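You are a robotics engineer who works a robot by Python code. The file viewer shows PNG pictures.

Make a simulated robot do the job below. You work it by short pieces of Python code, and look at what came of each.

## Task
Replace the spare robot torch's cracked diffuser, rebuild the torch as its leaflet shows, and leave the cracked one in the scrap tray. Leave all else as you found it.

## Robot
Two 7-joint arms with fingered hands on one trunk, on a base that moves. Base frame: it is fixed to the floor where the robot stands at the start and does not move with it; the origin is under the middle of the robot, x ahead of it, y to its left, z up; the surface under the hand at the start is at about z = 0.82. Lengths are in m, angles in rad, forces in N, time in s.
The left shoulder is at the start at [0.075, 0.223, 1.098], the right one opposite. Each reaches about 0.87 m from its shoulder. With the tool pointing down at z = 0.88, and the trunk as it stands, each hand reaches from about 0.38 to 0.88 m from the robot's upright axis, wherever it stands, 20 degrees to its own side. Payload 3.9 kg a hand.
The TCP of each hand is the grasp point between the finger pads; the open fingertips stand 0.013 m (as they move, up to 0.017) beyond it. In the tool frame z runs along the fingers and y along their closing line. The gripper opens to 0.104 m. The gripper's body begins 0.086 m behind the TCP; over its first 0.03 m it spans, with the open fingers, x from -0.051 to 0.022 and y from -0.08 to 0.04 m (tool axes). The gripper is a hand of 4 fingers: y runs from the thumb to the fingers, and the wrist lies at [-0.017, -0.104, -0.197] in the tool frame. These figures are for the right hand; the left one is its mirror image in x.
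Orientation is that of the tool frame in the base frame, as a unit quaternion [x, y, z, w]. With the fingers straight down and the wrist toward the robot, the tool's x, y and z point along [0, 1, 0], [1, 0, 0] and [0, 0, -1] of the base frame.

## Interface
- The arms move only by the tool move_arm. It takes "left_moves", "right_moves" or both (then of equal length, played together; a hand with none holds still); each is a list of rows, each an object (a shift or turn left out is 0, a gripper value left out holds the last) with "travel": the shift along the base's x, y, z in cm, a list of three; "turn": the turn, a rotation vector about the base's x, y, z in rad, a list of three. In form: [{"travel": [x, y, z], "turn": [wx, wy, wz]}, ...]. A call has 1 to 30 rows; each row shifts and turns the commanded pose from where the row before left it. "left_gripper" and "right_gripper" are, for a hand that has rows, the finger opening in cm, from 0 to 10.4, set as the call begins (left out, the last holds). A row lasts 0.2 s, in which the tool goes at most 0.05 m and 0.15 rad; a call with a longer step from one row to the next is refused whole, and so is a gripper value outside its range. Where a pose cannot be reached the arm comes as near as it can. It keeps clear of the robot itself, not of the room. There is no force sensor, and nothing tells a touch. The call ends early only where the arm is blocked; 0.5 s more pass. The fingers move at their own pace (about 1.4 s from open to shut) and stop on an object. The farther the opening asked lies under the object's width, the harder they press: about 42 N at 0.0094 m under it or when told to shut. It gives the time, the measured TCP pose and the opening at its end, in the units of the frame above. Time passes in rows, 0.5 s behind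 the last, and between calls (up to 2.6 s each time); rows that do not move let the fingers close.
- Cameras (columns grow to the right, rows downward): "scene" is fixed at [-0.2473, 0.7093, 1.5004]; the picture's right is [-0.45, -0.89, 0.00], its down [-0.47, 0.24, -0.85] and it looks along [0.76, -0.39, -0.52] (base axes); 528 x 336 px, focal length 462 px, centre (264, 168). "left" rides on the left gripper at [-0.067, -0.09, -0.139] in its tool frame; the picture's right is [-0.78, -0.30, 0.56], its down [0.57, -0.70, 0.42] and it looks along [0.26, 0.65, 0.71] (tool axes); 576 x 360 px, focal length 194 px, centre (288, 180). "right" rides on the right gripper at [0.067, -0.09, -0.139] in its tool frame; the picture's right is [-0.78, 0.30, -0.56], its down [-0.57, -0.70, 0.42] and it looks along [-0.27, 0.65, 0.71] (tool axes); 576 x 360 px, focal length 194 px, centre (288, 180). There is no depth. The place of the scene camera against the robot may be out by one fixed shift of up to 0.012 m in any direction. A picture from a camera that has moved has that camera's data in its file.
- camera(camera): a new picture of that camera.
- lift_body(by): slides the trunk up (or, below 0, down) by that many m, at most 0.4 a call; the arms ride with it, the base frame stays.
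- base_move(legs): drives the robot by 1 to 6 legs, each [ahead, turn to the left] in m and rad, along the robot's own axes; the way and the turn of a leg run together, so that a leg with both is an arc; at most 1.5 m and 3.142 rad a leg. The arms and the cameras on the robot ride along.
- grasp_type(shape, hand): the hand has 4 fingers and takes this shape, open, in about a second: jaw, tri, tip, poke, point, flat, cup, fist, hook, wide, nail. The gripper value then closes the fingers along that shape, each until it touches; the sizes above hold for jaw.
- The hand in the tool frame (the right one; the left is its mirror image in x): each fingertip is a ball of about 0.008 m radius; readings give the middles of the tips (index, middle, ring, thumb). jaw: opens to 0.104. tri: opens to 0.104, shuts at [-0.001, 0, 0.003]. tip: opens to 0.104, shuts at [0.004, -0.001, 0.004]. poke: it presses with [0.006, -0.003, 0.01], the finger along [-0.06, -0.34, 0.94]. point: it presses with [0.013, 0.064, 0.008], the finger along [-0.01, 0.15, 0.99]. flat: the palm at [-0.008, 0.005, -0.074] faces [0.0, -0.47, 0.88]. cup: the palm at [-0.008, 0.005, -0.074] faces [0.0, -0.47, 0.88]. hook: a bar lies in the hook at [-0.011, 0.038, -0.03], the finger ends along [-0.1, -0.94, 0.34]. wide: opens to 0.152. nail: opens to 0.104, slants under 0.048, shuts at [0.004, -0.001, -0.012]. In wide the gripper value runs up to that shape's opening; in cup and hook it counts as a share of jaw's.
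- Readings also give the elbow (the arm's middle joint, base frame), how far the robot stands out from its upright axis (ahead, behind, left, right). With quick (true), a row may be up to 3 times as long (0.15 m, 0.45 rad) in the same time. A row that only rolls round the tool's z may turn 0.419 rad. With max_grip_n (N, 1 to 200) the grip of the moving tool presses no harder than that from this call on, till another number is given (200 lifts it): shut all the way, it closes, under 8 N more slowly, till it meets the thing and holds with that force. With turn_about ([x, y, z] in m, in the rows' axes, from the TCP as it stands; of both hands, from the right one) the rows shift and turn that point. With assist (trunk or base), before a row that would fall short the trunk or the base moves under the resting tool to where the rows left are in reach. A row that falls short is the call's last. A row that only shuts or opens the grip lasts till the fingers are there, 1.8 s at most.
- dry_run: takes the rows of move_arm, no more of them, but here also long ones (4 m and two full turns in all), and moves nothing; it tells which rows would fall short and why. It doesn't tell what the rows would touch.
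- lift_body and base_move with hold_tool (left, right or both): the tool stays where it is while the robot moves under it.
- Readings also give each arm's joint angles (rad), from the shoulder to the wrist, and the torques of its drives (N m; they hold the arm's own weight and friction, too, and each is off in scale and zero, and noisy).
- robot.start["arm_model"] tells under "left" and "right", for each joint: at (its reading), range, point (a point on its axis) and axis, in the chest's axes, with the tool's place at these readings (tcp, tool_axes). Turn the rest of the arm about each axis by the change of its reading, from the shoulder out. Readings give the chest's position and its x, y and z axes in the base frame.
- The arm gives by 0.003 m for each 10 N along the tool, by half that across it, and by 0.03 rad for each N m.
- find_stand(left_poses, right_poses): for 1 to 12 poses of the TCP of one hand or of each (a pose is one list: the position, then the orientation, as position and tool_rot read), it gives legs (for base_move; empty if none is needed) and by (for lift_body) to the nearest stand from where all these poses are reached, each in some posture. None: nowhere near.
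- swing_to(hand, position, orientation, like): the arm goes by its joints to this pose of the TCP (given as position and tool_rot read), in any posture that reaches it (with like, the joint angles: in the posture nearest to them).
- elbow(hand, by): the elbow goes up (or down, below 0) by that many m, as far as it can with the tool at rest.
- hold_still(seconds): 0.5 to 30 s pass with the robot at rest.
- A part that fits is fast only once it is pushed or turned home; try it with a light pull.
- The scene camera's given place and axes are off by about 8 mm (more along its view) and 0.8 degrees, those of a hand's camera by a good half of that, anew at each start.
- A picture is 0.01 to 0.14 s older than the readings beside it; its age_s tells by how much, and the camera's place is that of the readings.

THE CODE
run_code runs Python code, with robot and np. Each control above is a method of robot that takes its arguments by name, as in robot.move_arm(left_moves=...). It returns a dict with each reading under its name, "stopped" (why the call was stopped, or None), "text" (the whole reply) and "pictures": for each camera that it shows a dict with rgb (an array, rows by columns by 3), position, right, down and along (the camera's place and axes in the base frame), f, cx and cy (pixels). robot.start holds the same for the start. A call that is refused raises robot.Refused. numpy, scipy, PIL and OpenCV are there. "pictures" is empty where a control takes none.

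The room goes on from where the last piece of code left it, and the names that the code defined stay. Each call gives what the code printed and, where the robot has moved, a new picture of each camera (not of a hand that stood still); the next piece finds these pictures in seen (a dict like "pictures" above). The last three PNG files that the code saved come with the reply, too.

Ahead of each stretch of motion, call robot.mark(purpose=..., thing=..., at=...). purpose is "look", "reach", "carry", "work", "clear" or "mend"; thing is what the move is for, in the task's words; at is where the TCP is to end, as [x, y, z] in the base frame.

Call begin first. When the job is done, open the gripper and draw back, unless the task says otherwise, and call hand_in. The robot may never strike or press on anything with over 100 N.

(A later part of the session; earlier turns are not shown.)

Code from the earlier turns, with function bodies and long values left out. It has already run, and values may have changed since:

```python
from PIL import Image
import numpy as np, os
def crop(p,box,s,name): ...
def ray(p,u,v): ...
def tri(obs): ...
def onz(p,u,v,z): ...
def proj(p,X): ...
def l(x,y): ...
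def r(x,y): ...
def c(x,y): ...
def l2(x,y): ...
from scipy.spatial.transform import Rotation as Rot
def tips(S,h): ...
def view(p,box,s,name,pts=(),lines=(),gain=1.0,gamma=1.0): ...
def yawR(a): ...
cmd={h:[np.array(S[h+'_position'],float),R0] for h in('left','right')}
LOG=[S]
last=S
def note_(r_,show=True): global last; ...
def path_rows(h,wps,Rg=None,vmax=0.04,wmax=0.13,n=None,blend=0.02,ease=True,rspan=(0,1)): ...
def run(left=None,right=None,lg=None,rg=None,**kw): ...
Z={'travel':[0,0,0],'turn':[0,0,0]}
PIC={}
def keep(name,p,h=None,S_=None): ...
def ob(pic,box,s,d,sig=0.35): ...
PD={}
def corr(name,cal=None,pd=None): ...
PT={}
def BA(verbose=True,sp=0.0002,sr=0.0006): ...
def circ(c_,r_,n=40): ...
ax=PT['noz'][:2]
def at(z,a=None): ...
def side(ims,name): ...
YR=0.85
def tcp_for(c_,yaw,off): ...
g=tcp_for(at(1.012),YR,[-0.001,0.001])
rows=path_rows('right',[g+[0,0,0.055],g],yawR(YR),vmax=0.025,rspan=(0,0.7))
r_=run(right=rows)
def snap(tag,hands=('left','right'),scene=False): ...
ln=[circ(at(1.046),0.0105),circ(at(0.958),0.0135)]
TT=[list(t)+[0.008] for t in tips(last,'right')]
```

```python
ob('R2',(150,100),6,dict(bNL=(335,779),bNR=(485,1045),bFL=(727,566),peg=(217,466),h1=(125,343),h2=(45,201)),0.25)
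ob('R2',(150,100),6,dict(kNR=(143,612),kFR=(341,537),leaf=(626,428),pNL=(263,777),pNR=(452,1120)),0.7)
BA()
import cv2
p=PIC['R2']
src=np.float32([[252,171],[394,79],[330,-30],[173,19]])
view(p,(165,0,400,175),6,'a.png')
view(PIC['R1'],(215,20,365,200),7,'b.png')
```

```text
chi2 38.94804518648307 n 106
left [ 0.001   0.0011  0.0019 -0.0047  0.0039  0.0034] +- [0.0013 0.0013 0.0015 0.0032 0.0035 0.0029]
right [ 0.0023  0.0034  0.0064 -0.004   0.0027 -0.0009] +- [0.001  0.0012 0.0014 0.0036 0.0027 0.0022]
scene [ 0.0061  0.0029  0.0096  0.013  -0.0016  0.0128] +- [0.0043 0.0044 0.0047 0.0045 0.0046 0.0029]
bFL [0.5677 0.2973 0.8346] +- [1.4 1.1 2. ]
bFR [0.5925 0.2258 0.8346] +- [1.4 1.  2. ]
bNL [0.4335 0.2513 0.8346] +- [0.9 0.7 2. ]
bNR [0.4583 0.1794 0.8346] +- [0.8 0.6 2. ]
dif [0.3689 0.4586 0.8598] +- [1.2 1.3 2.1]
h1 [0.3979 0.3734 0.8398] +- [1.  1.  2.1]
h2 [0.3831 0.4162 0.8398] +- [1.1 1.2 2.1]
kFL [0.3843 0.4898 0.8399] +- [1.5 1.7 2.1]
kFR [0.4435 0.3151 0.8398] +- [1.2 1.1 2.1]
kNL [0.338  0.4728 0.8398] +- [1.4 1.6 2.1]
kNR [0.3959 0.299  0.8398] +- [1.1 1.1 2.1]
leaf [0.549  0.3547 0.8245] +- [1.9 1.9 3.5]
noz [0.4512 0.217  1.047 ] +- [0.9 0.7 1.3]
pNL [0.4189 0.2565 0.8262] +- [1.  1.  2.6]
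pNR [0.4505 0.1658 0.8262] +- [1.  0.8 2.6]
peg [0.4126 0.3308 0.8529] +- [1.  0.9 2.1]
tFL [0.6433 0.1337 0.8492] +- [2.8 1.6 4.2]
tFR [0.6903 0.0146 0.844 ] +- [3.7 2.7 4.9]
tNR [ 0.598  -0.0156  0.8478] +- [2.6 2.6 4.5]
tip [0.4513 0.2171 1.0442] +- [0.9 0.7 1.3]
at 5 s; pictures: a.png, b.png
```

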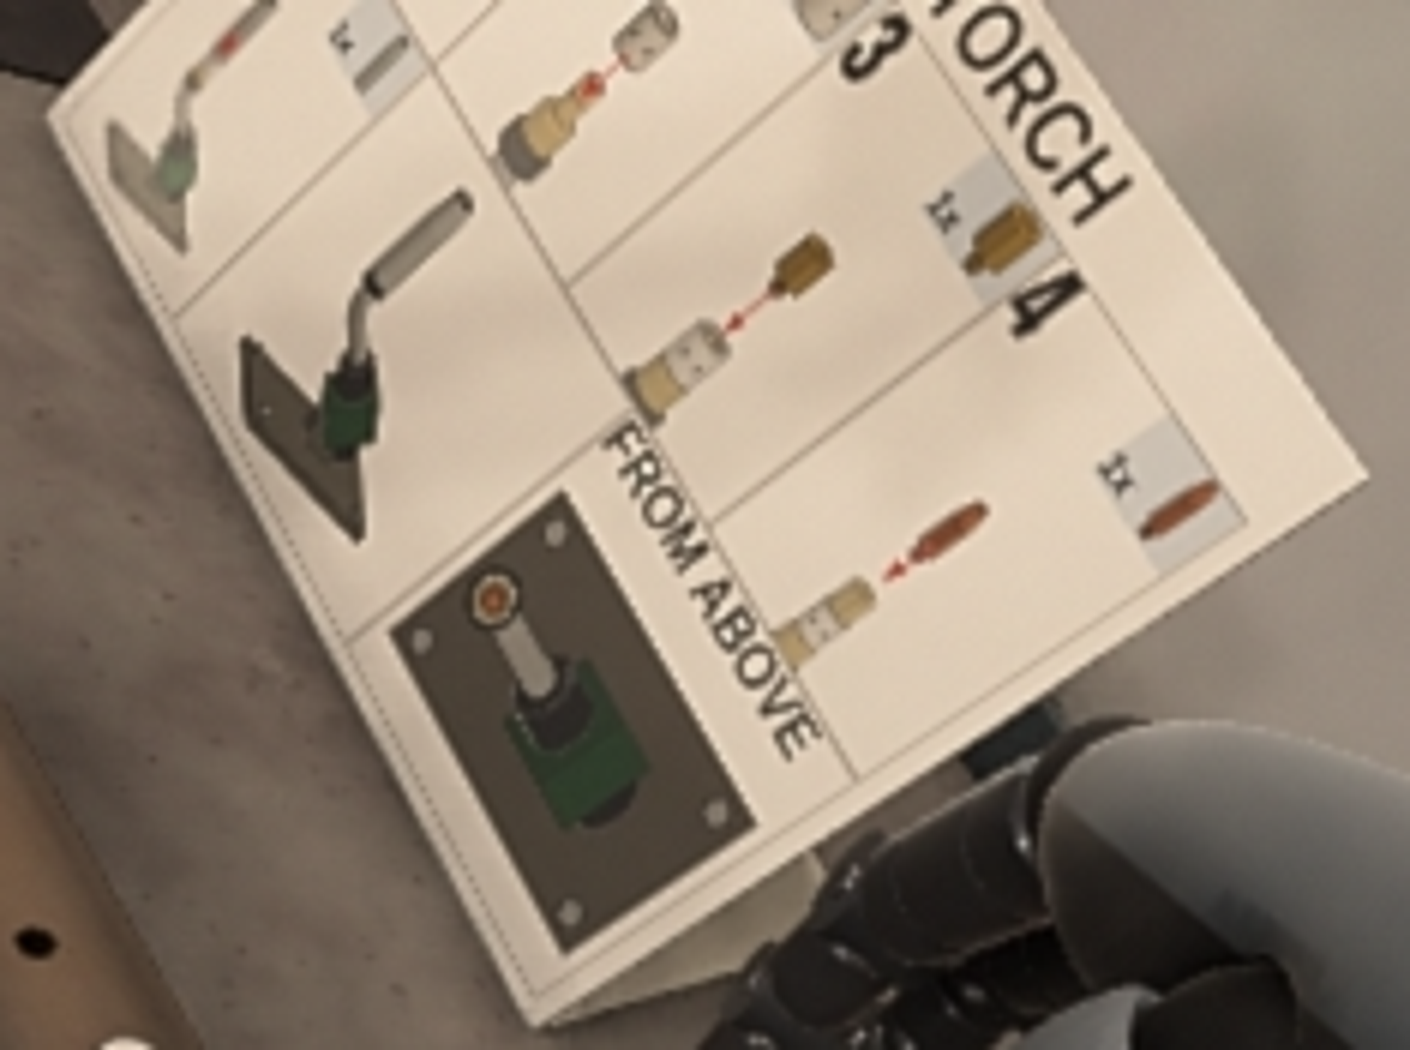

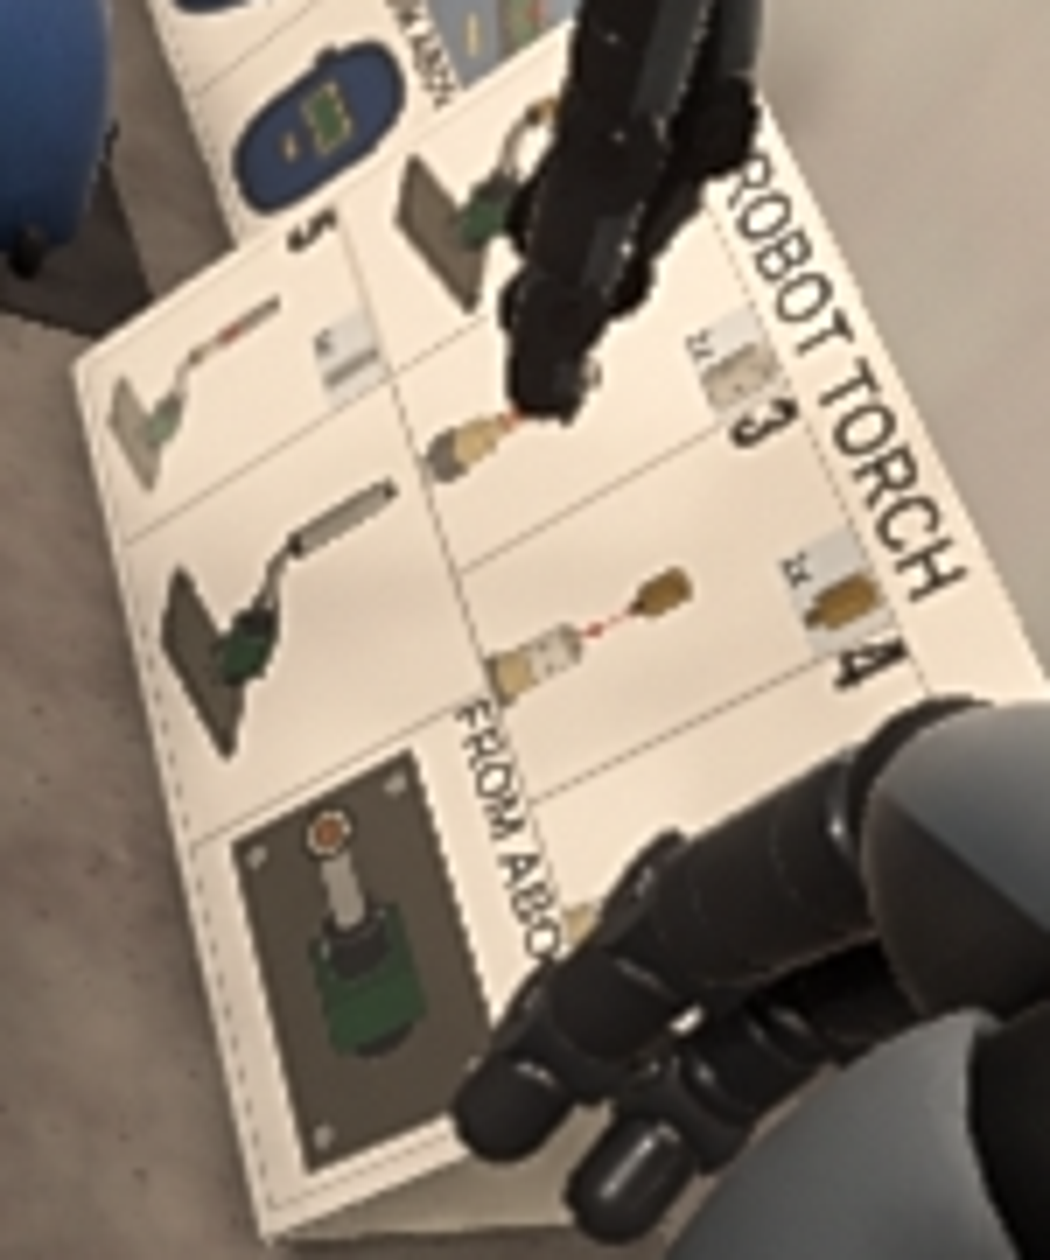

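```python
r_=run(right=[Z],rg=0,max_grip_n=30);print(r_['right_fingertips'],r_['right_joint torques'],LOG[-2]['right_joint torques'])
snap('3')
ax=PT['noz'][:2].copy()
ln=[circ(at(1.047),0.0105),circ(at(0.959),0.0135)]
TT=[list(t)+[0.008] for t in tips(last,'right')]
view(corr('R3'),(220,140,350,280),8,'a.png',TT,ln,gamma=0.7)
view(corr('L3'),(380,40,540,200),7,'b.png',TT,ln,gamma=0.7)
```

```text
# 4 t 7.4 stopped None pics []
  left [0.4101, 0.4096, 1.1152] err mm [0.4 0.2 0.7] rot [0.001 0.001 0.   ] w 0.1039 elbow [0.1345, 0.4931, 1.0131]
  right [0.4504, 0.2172, 1.0136] err mm [-0.   0.4  1.6] rot [ 0.001 -0.003  0.003] w 0.0161 elbow [0.3804, -0.211, 1.1575]
[[0.0072, 0.0146, 0.0031], [-0.0111, 0.0153, 0.0036], [-0.0298, -0.0069, -0.0591], [0.0, -0.0194, 0.0024]] [16.89, 6.2, 8.89, -0.69, 0.34, -0.3, 0.08] [17.02, 4.56, 8.79, 0.19, 0.39, -0.63, 0.13]
L3 cam in tool [-0.0672 -0.0898 -0.1385] [0.2632 0.6484 0.7143] [-0.7773 -0.2961  0.5552] age 0.029
R3 cam in tool [ 0.067  -0.0888 -0.1383] [-0.2645  0.6472  0.715 ] [-0.777   0.296  -0.5556] age 0.025
at 7 s; pictures: scene, right, a.png, b.png
```

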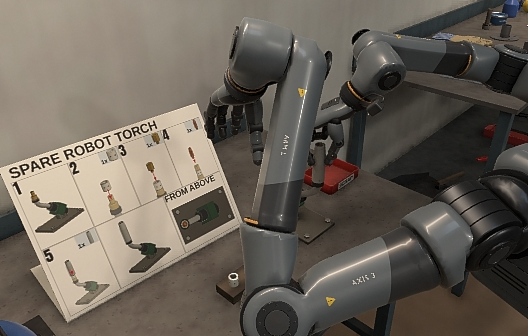

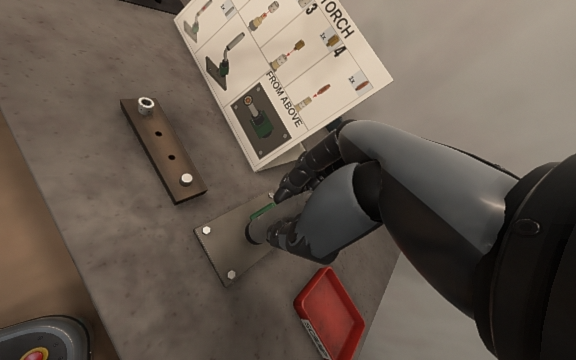

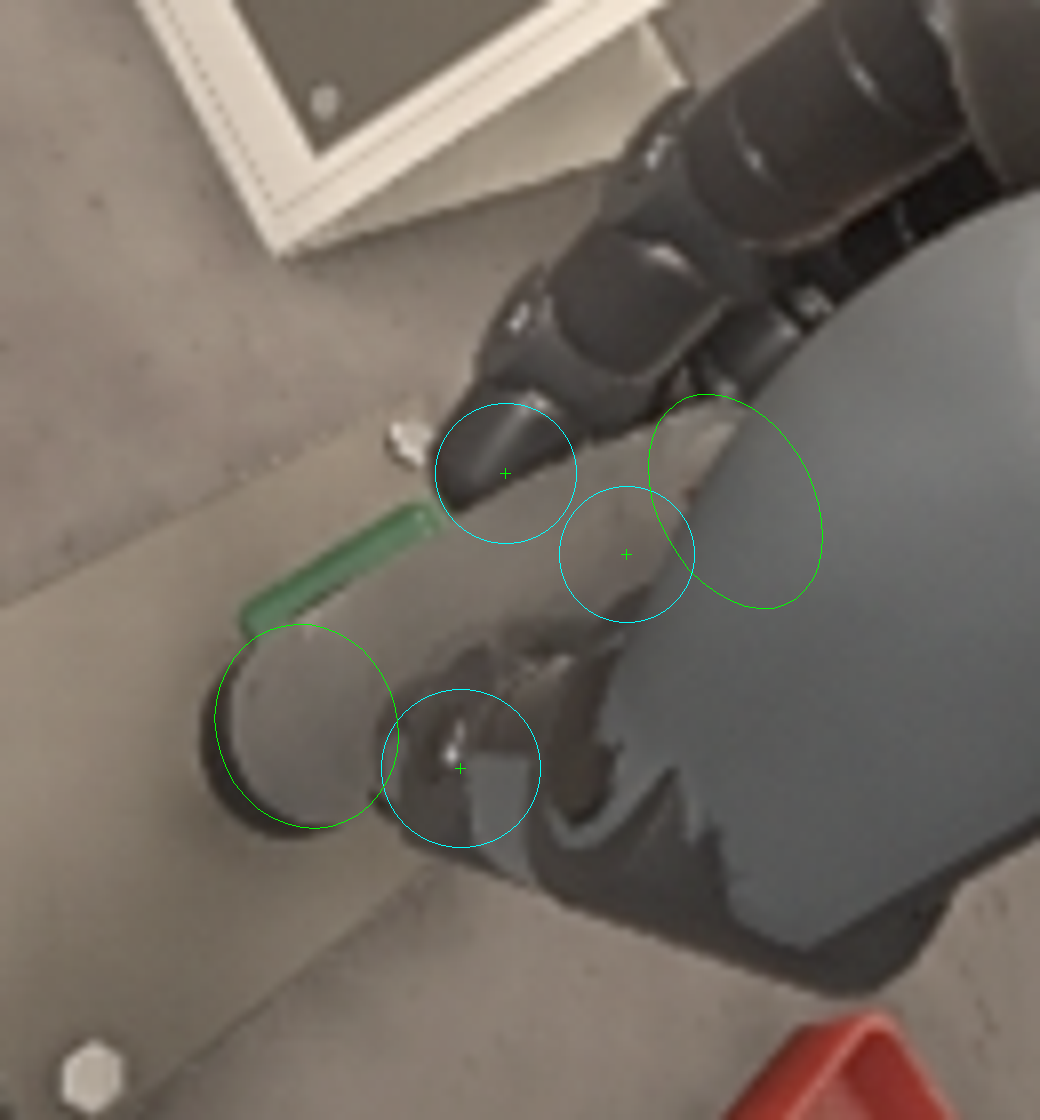

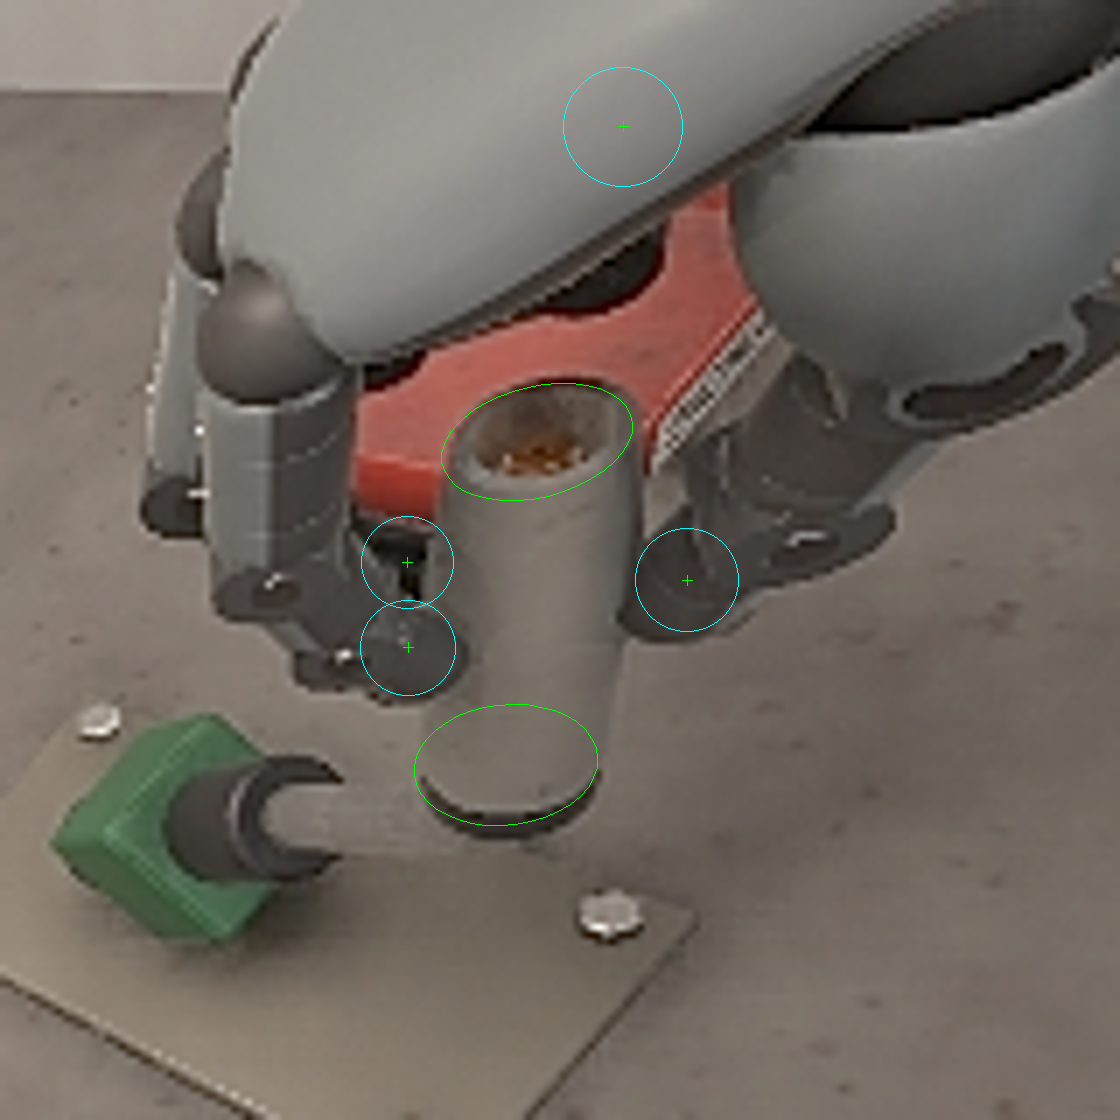

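```python
side([view(PIC[n],(425,80,490,175),8,None,gamma=0.7) for n in('L1','L2','L3')],'a.png')
side([view(PIC[n],(235,175,325,255),8,None,gamma=0.7) for n in('R2','R3')],'b.png')
for r in LOG: print(r['left_position'],r['left_tool_rot'],r['right_position'],r['right_tool_rot'],r['right_joint angles'])
for n in('L0','L1','L2','L3','R2','R3'):print(n,PIC[n]['position'],PIC[n]['along'],PIC[n]['right'])
```

```text
[0.4097, 0.4094, 1.1145] [0.707, 0.707, 0.0, -0.001] [0.5048, 0.0077, 1.1392] [0.707, 0.707, 0.0, 0.0] [1.77, 0.874, -0.953, 1.665, -1.801, 1.74, -2.019]
[0.4096, 0.4094, 1.1145] [0.707, 0.707, 0.0, -0.001] [0.5047, 0.0077, 1.1392] [0.707, 0.707, 0.0, 0.0] [1.77, 0.874, -0.953, 1.665, -1.801, 1.74, -2.019]
[0.4098, 0.4098, 1.1142] [0.707, 0.707, 0.0, -0.001] [0.4605, 0.2131, 1.0953] [0.21, 0.978, -0.002, -0.002] [1.689, 0.391, -0.923, 1.311, -1.607, 1.312, -3.002]
[0.4098, 0.4097, 1.1143] [0.707, 0.707, 0.0, -0.001] [0.4515, 0.2164, 1.0123] [0.352, 0.936, 0.001, -0.001] [1.655, 0.412, -1.077, 1.501, -1.831, 1.239, -2.529]
[0.4101, 0.4096, 1.1152] [0.707, 0.707, 0.0, -0.001] [0.4504, 0.2172, 1.0136] [0.351, 0.936, 0.001, 0.001] [1.653, 0.414, -1.077, 1.504, -1.833, 1.239, -2.529]
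L0 [0.3199 0.3433 1.2549] [ 0.6477  0.2656 -0.714 ] [-0.2962 -0.7757 -0.5573]
L1 [0.3201 0.3437 1.2547] [ 0.6476  0.2655 -0.7141] [-0.2963 -0.7757 -0.5572]
L2 [0.32   0.3435 1.2548] [ 0.6477  0.2655 -0.7141] [-0.2963 -0.7757 -0.5572]
L3 [0.3205 0.3422 1.2537] [ 0.6474  0.2642 -0.7148] [-0.2969 -0.7765 -0.5559]
R2 [0.342  0.1933 1.1519] [ 0.6258  0.3147 -0.7136] [ 0.7793 -0.2895  0.5557]
R3 [0.3412 0.1942 1.1516] [ 0.6267  0.3145 -0.713 ] [ 0.7786 -0.2885  0.5573]
at 7 s; pictures: a.png, b.png
```

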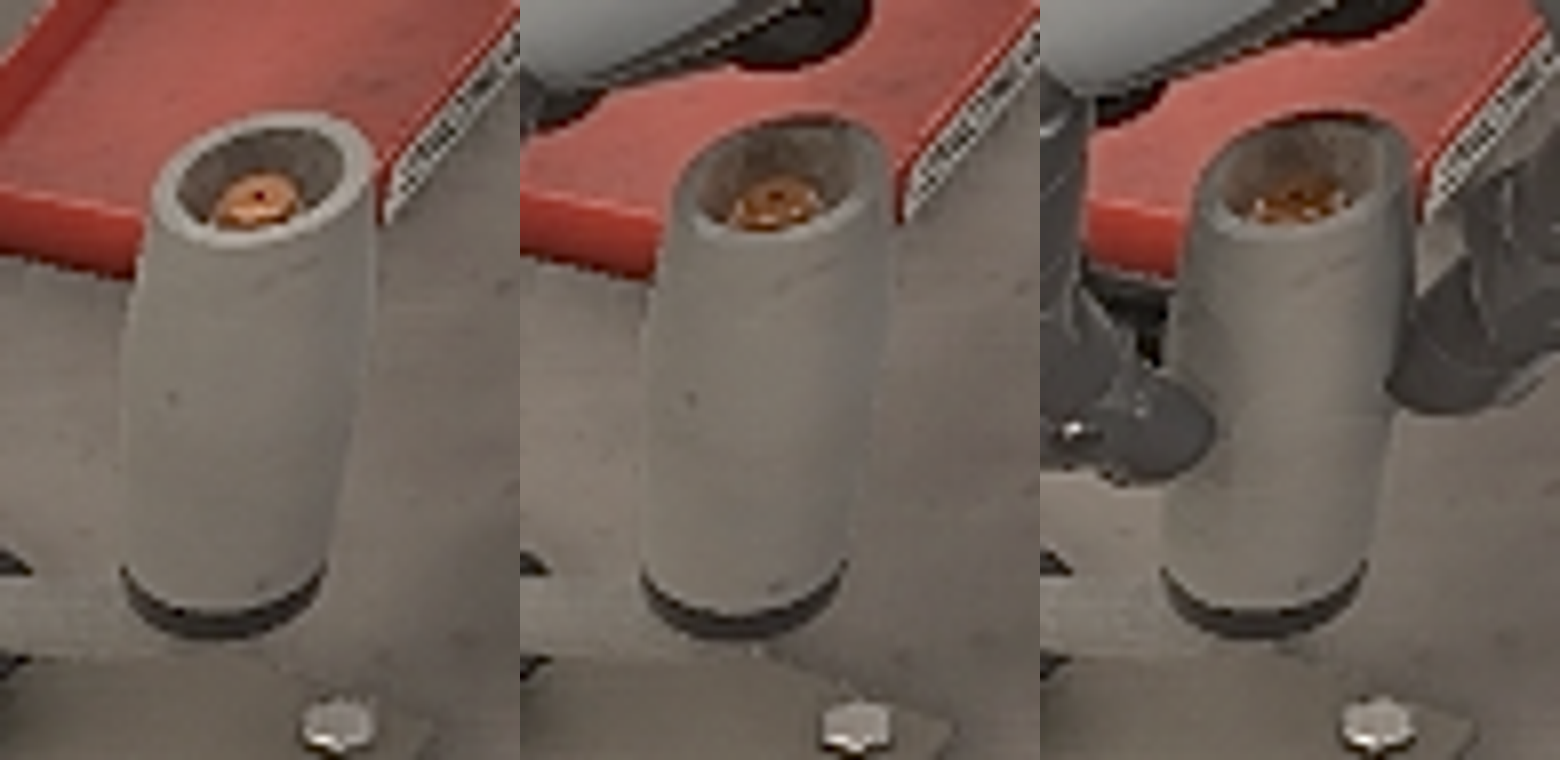

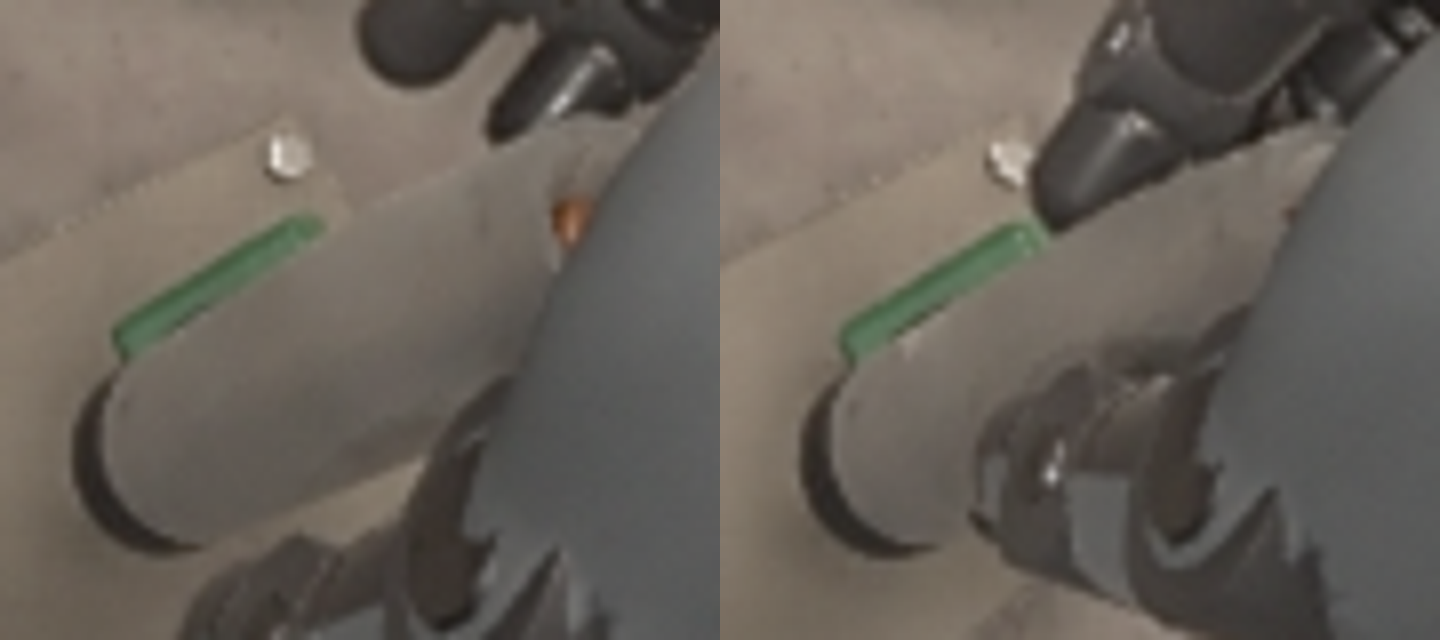

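```python
G_NOZ=cmd['right'][0].copy()
robot.mark(purpose='work',thing='torch nozzle: pull it off',at=list(G_NOZ+[0,0,0.102]))
def up(dz): return {'travel':[0,0,float(dz*100)],'turn':[0,0,0]}
r_=run(right=[up(0.003),up(0.004),up(0.004),up(0.004)]);print(r_['right_fingertips'],r_['right_joint torques'])
snap('4')
side([view(PIC[n],(400,50,520,175),6,None,gamma=0.7) for n in('L3','L4')],'a.png')
side([view(PIC[n],(225,175,325,255),8,None,gamma=0.7) for n in('R3','R4')],'b.png')
```

```text
# 5 t 8.7 stopped None pics []
  left [0.4112, 0.4087, 1.1158] err mm [ 1.5 -0.7  1.3] rot [0.001 0.001 0.   ] w 0.1039 elbow [0.1363, 0.4939, 1.009]
  right [0.4519, 0.217, 1.0281] err mm [1.5 0.2 1.1] rot [ 0.002 -0.001  0.001] w 0.0138 elbow [0.3757, -0.2123, 1.1627]
[[0.0079, 0.0133, 0.0028], [-0.0112, 0.0157, 0.0056], [-0.03, -0.0041, -0.0638], [0.0, -0.0194, 0.0024]] [16.46, 5.25, 9.08, -0.29, 0.39, -0.72, 0.14]
L4 cam in tool [-0.0672 -0.0903 -0.1384] [0.2627 0.6485 0.7144] [-0.7774 -0.2961  0.5548] age 0.031
R4 cam in tool [ 0.0689 -0.089  -0.1393] [-0.2645  0.6483  0.714 ] [-0.7764  0.296  -0.5564] age 0.027
at 9 s; pictures: scene, right, a.png, b.png
```

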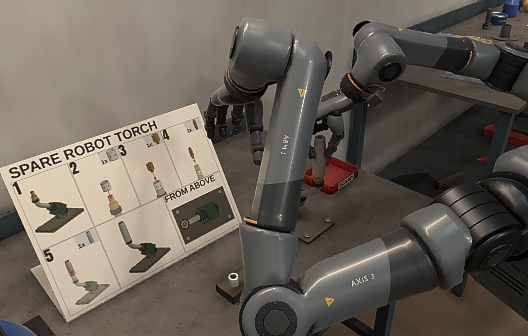

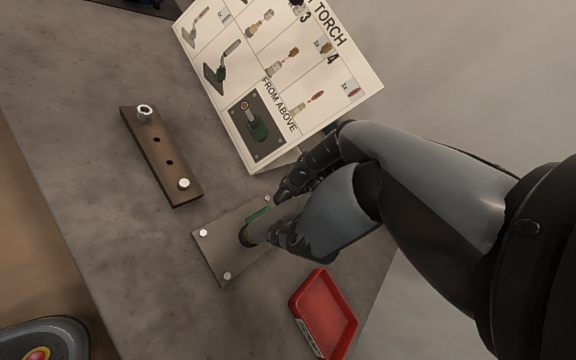

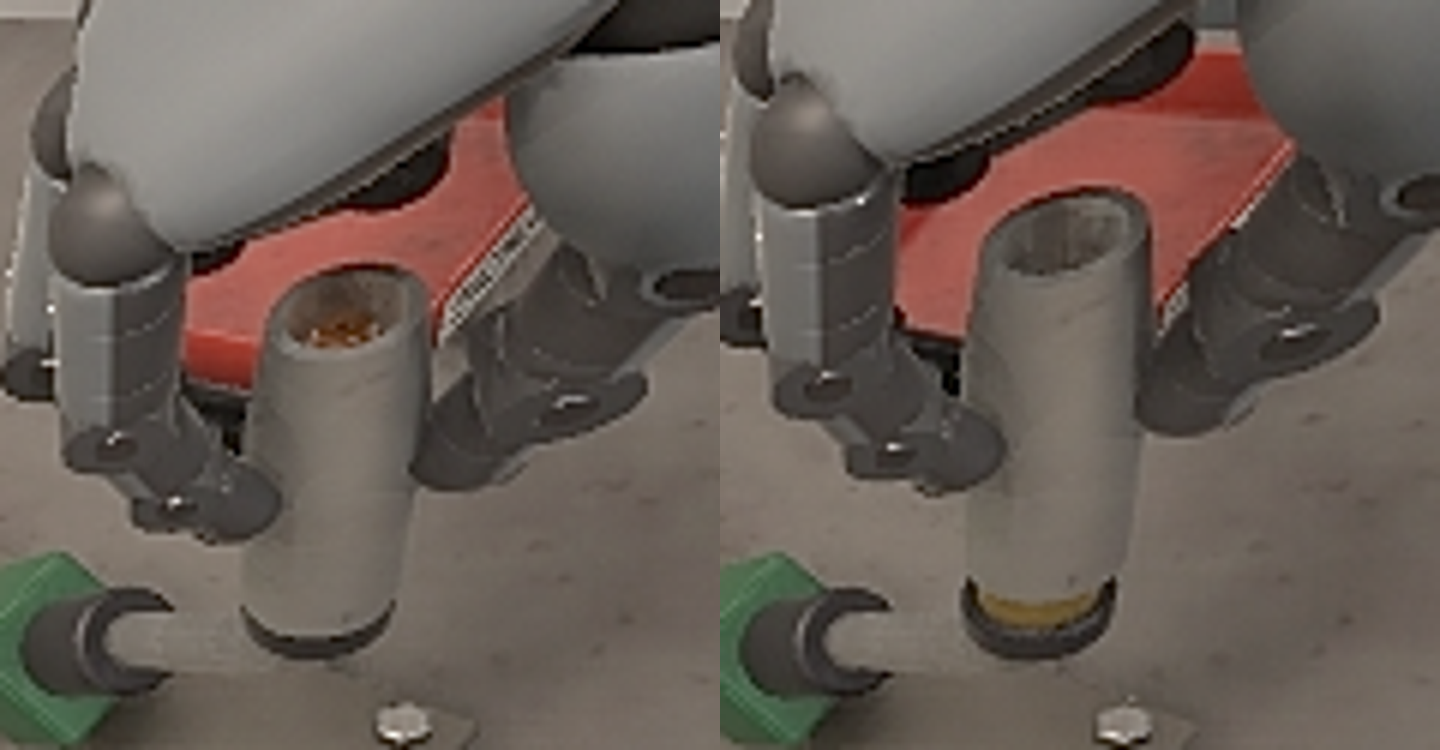

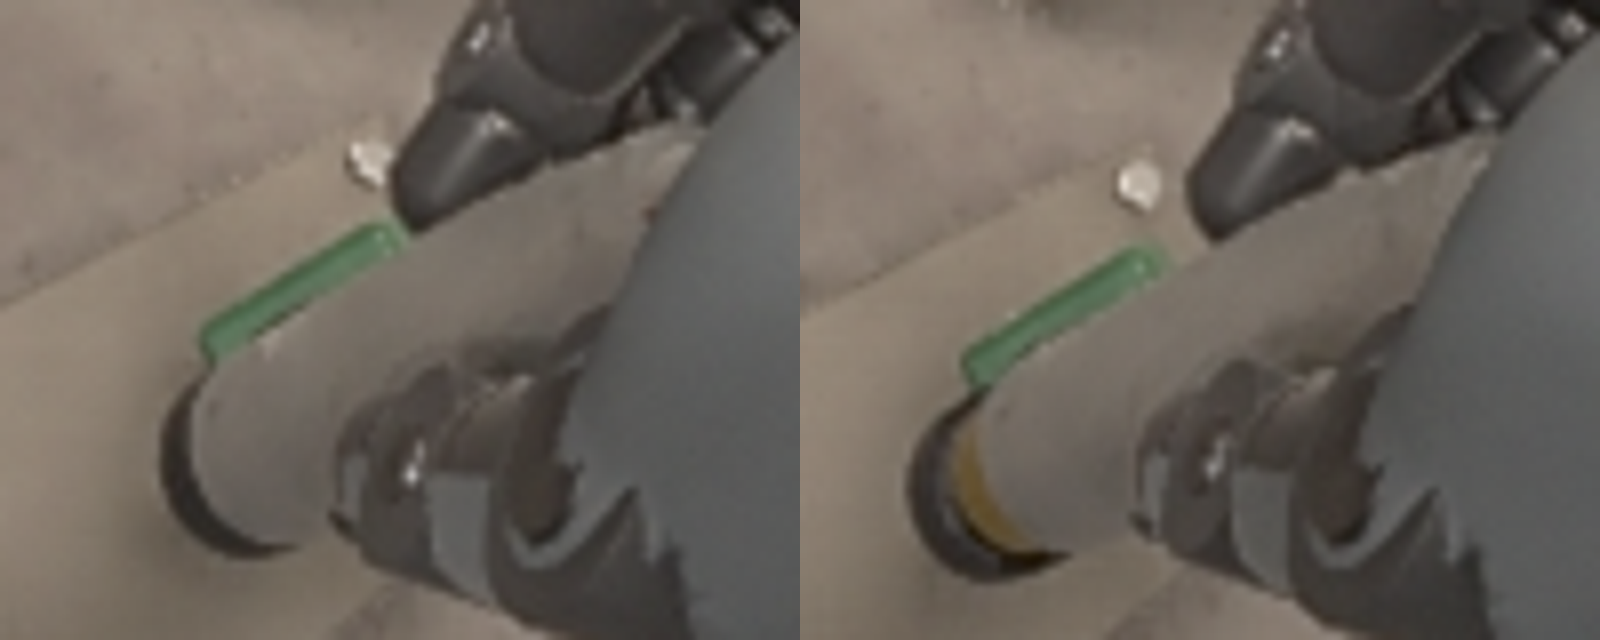

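```python
r_=run(right=[up(0.008),up(0.014),up(0.018),up(0.02),up(0.018),up(0.01)]);print(r_['right_fingertips'],r_['right_joint torques'],r_['right_joint angles'])
snap('5',scene=True)
view(PIC['L5'],(400,0,540,175),7,'a.png',gamma=0.7)
view(PIC['R5'],(200,175,325,275),9,'b.png',gamma=0.7)
view(PIC['C5'],(290,85,360,205),10,'c.png',gamma=0.7)
```

```text
# 6 t 10.3 stopped None pics []
  left [0.4107, 0.4087, 1.116] err mm [ 1.  -0.7  1.5] rot [0.001 0.001 0.   ] w 0.1039 elbow [0.1363, 0.4939, 1.009]
  right [0.4504, 0.2163, 1.1164] err mm [-0.  -0.5  1.4] rot [ 0.002 -0.001  0.001] w 0.0142 elbow [0.3646, -0.198, 1.2016]
[[0.0079, 0.0133, 0.0028], [-0.0119, 0.015, 0.004], [-0.03, -0.0041, -0.0638], [0.0008, -0.0196, 0.0032]] [16.81, 6.2, 8.72, -0.87, 0.47, -0.72, 0.14] [1.813, 0.408, -0.96, 1.349, -1.693, 1.377, -2.627]
L5 cam in tool [-0.0673 -0.0903 -0.1384] [0.263  0.6486 0.7142] [-0.7774 -0.2958  0.5549] age 0.05
R5 cam in tool [ 0.0673 -0.088  -0.1389] [-0.2646  0.6478  0.7143] [-0.7756  0.2971 -0.5569] age 0.045
at 10 s; pictures: scene, right, a.png, b.png, c.png
```

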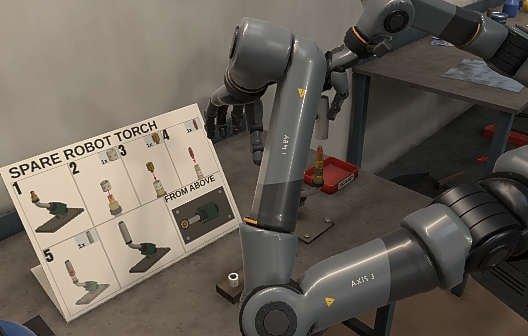

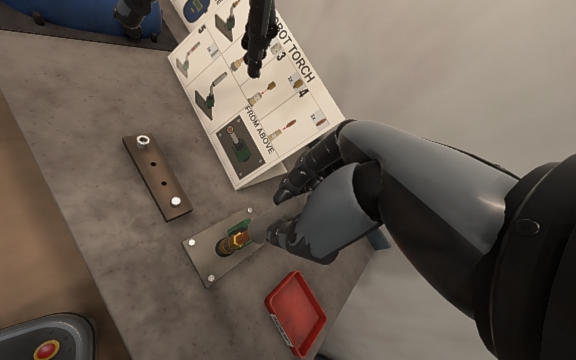

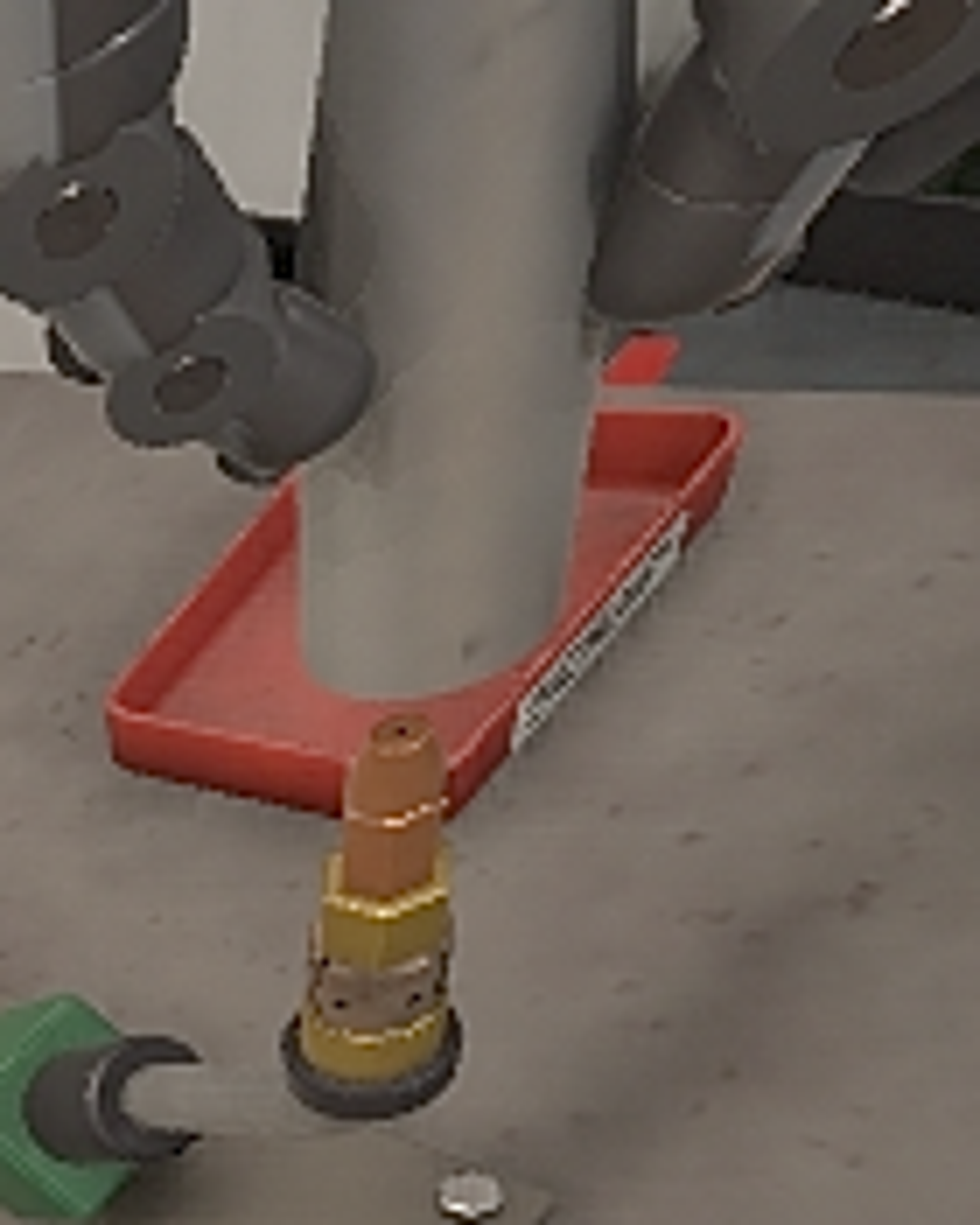

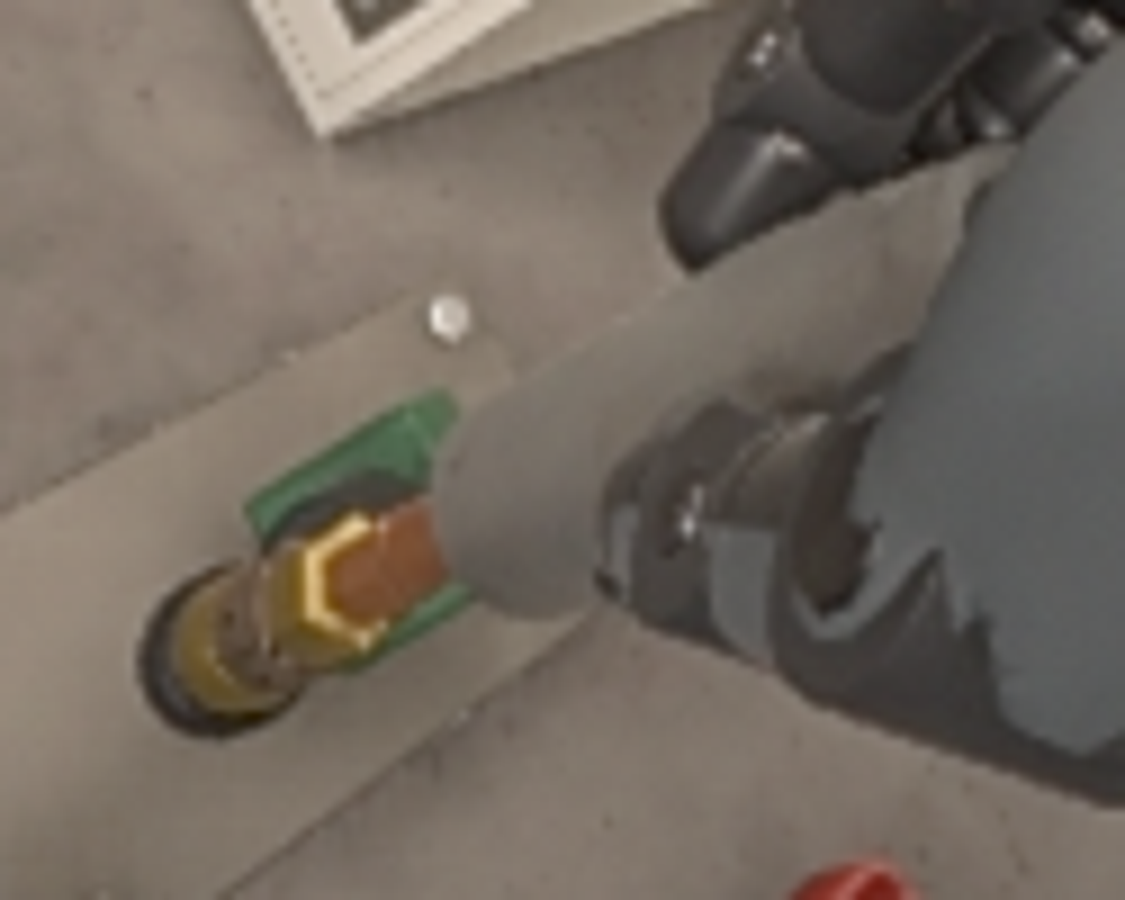

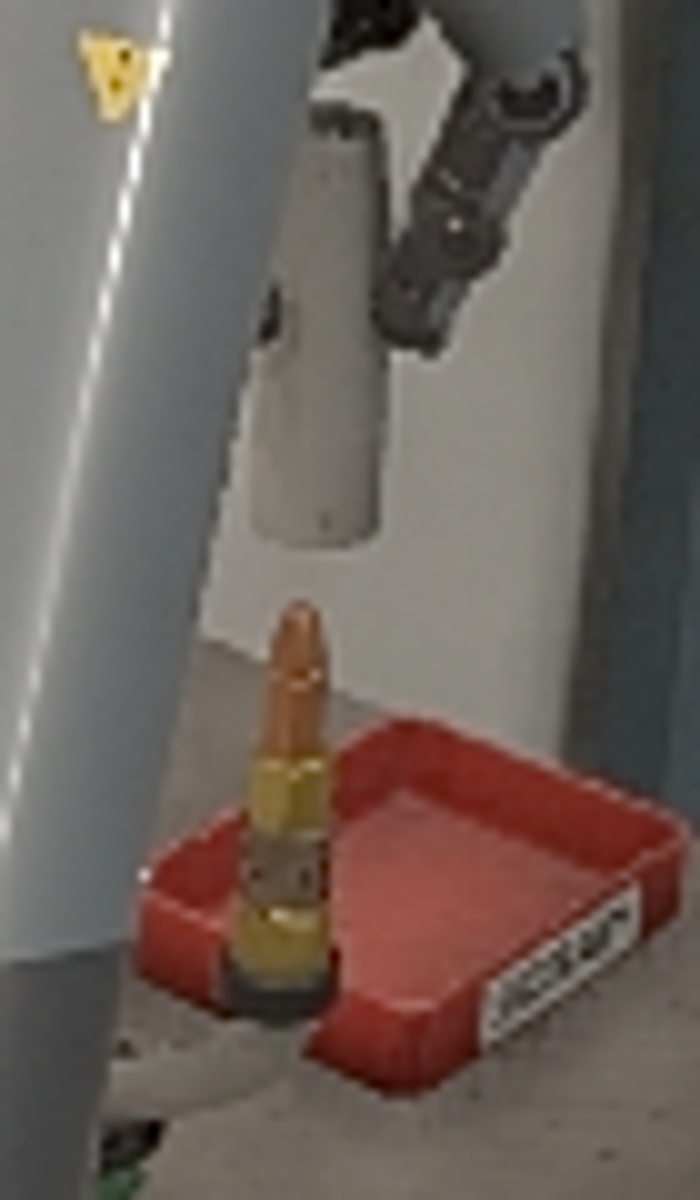

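```python
# average the two noisy pose readings of each hand picture
MOUNT={}
for h in('left','right'):
    ps=[p for p in PIC.values() if p['cam']==h]
    t=[Rot.from_quat(p['q']).inv().apply(p['position']-p['tcp']) for p in ps]
    Ms=Rot.concatenate([Rot.from_quat(p['q']).inv()*Rot.from_matrix(np.array([p['right'],p['down'],p['along']]).T) for p in ps]).mean()
    print(h,np.mean(t,0),Ms.as_matrix().T)
    MOUNT[h]=(np.array([-0.067 if h=='left' else 0.067,-0.0895,-0.139]),Ms)
def prof_lines(a,prof): return [circ(at(z,a),r) for z,r in prof]
for n in('L1','L2','L3','L4','L5'):
    for k in('position','right','down','along'): PIC[n][k]=PIC['L0'][k].copy()
    PD[n]=PD['L0']
prof=[(1.0442,0.003),(1.027,0.006),(1.008,0.0085),(0.990,0.01),(0.970,0.0105),(0.958,0.0135)]
ln=prof_lines(ax,prof)+[circ(at(0.959+0.103),0.013)]
side([view(corr('L5'),(430,80,490,170),10,None,lines=ln,gamma=0.7),view(corr('C5'),(305,125,335,195),13,None,lines=ln,gamma=0.7)],'a.png')
view(corr('R5'),(205,210,285,270),14,'b.png',lines=ln,gamma=0.7)
side([view(corr('L5'),(430,80,490,170),12,None,gamma=0.7),view(corr('C5'),(305,135,335,195),18,None,gamma=0.7)],'c.png')
```

```text
left [-0.0666 -0.09   -0.1394] [[-0.7769 -0.2958  0.5558]
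 [ 0.5717 -0.7013  0.4259]
 [ 0.2638  0.6486  0.7139]]
right [ 0.0678 -0.0887 -0.1389] [[-0.7757  0.2965 -0.557 ]
 [-0.5728 -0.7012  0.4244]
 [-0.2648  0.6483  0.7138]]
at 10 s; pictures: a.png, b.png, c.png
```

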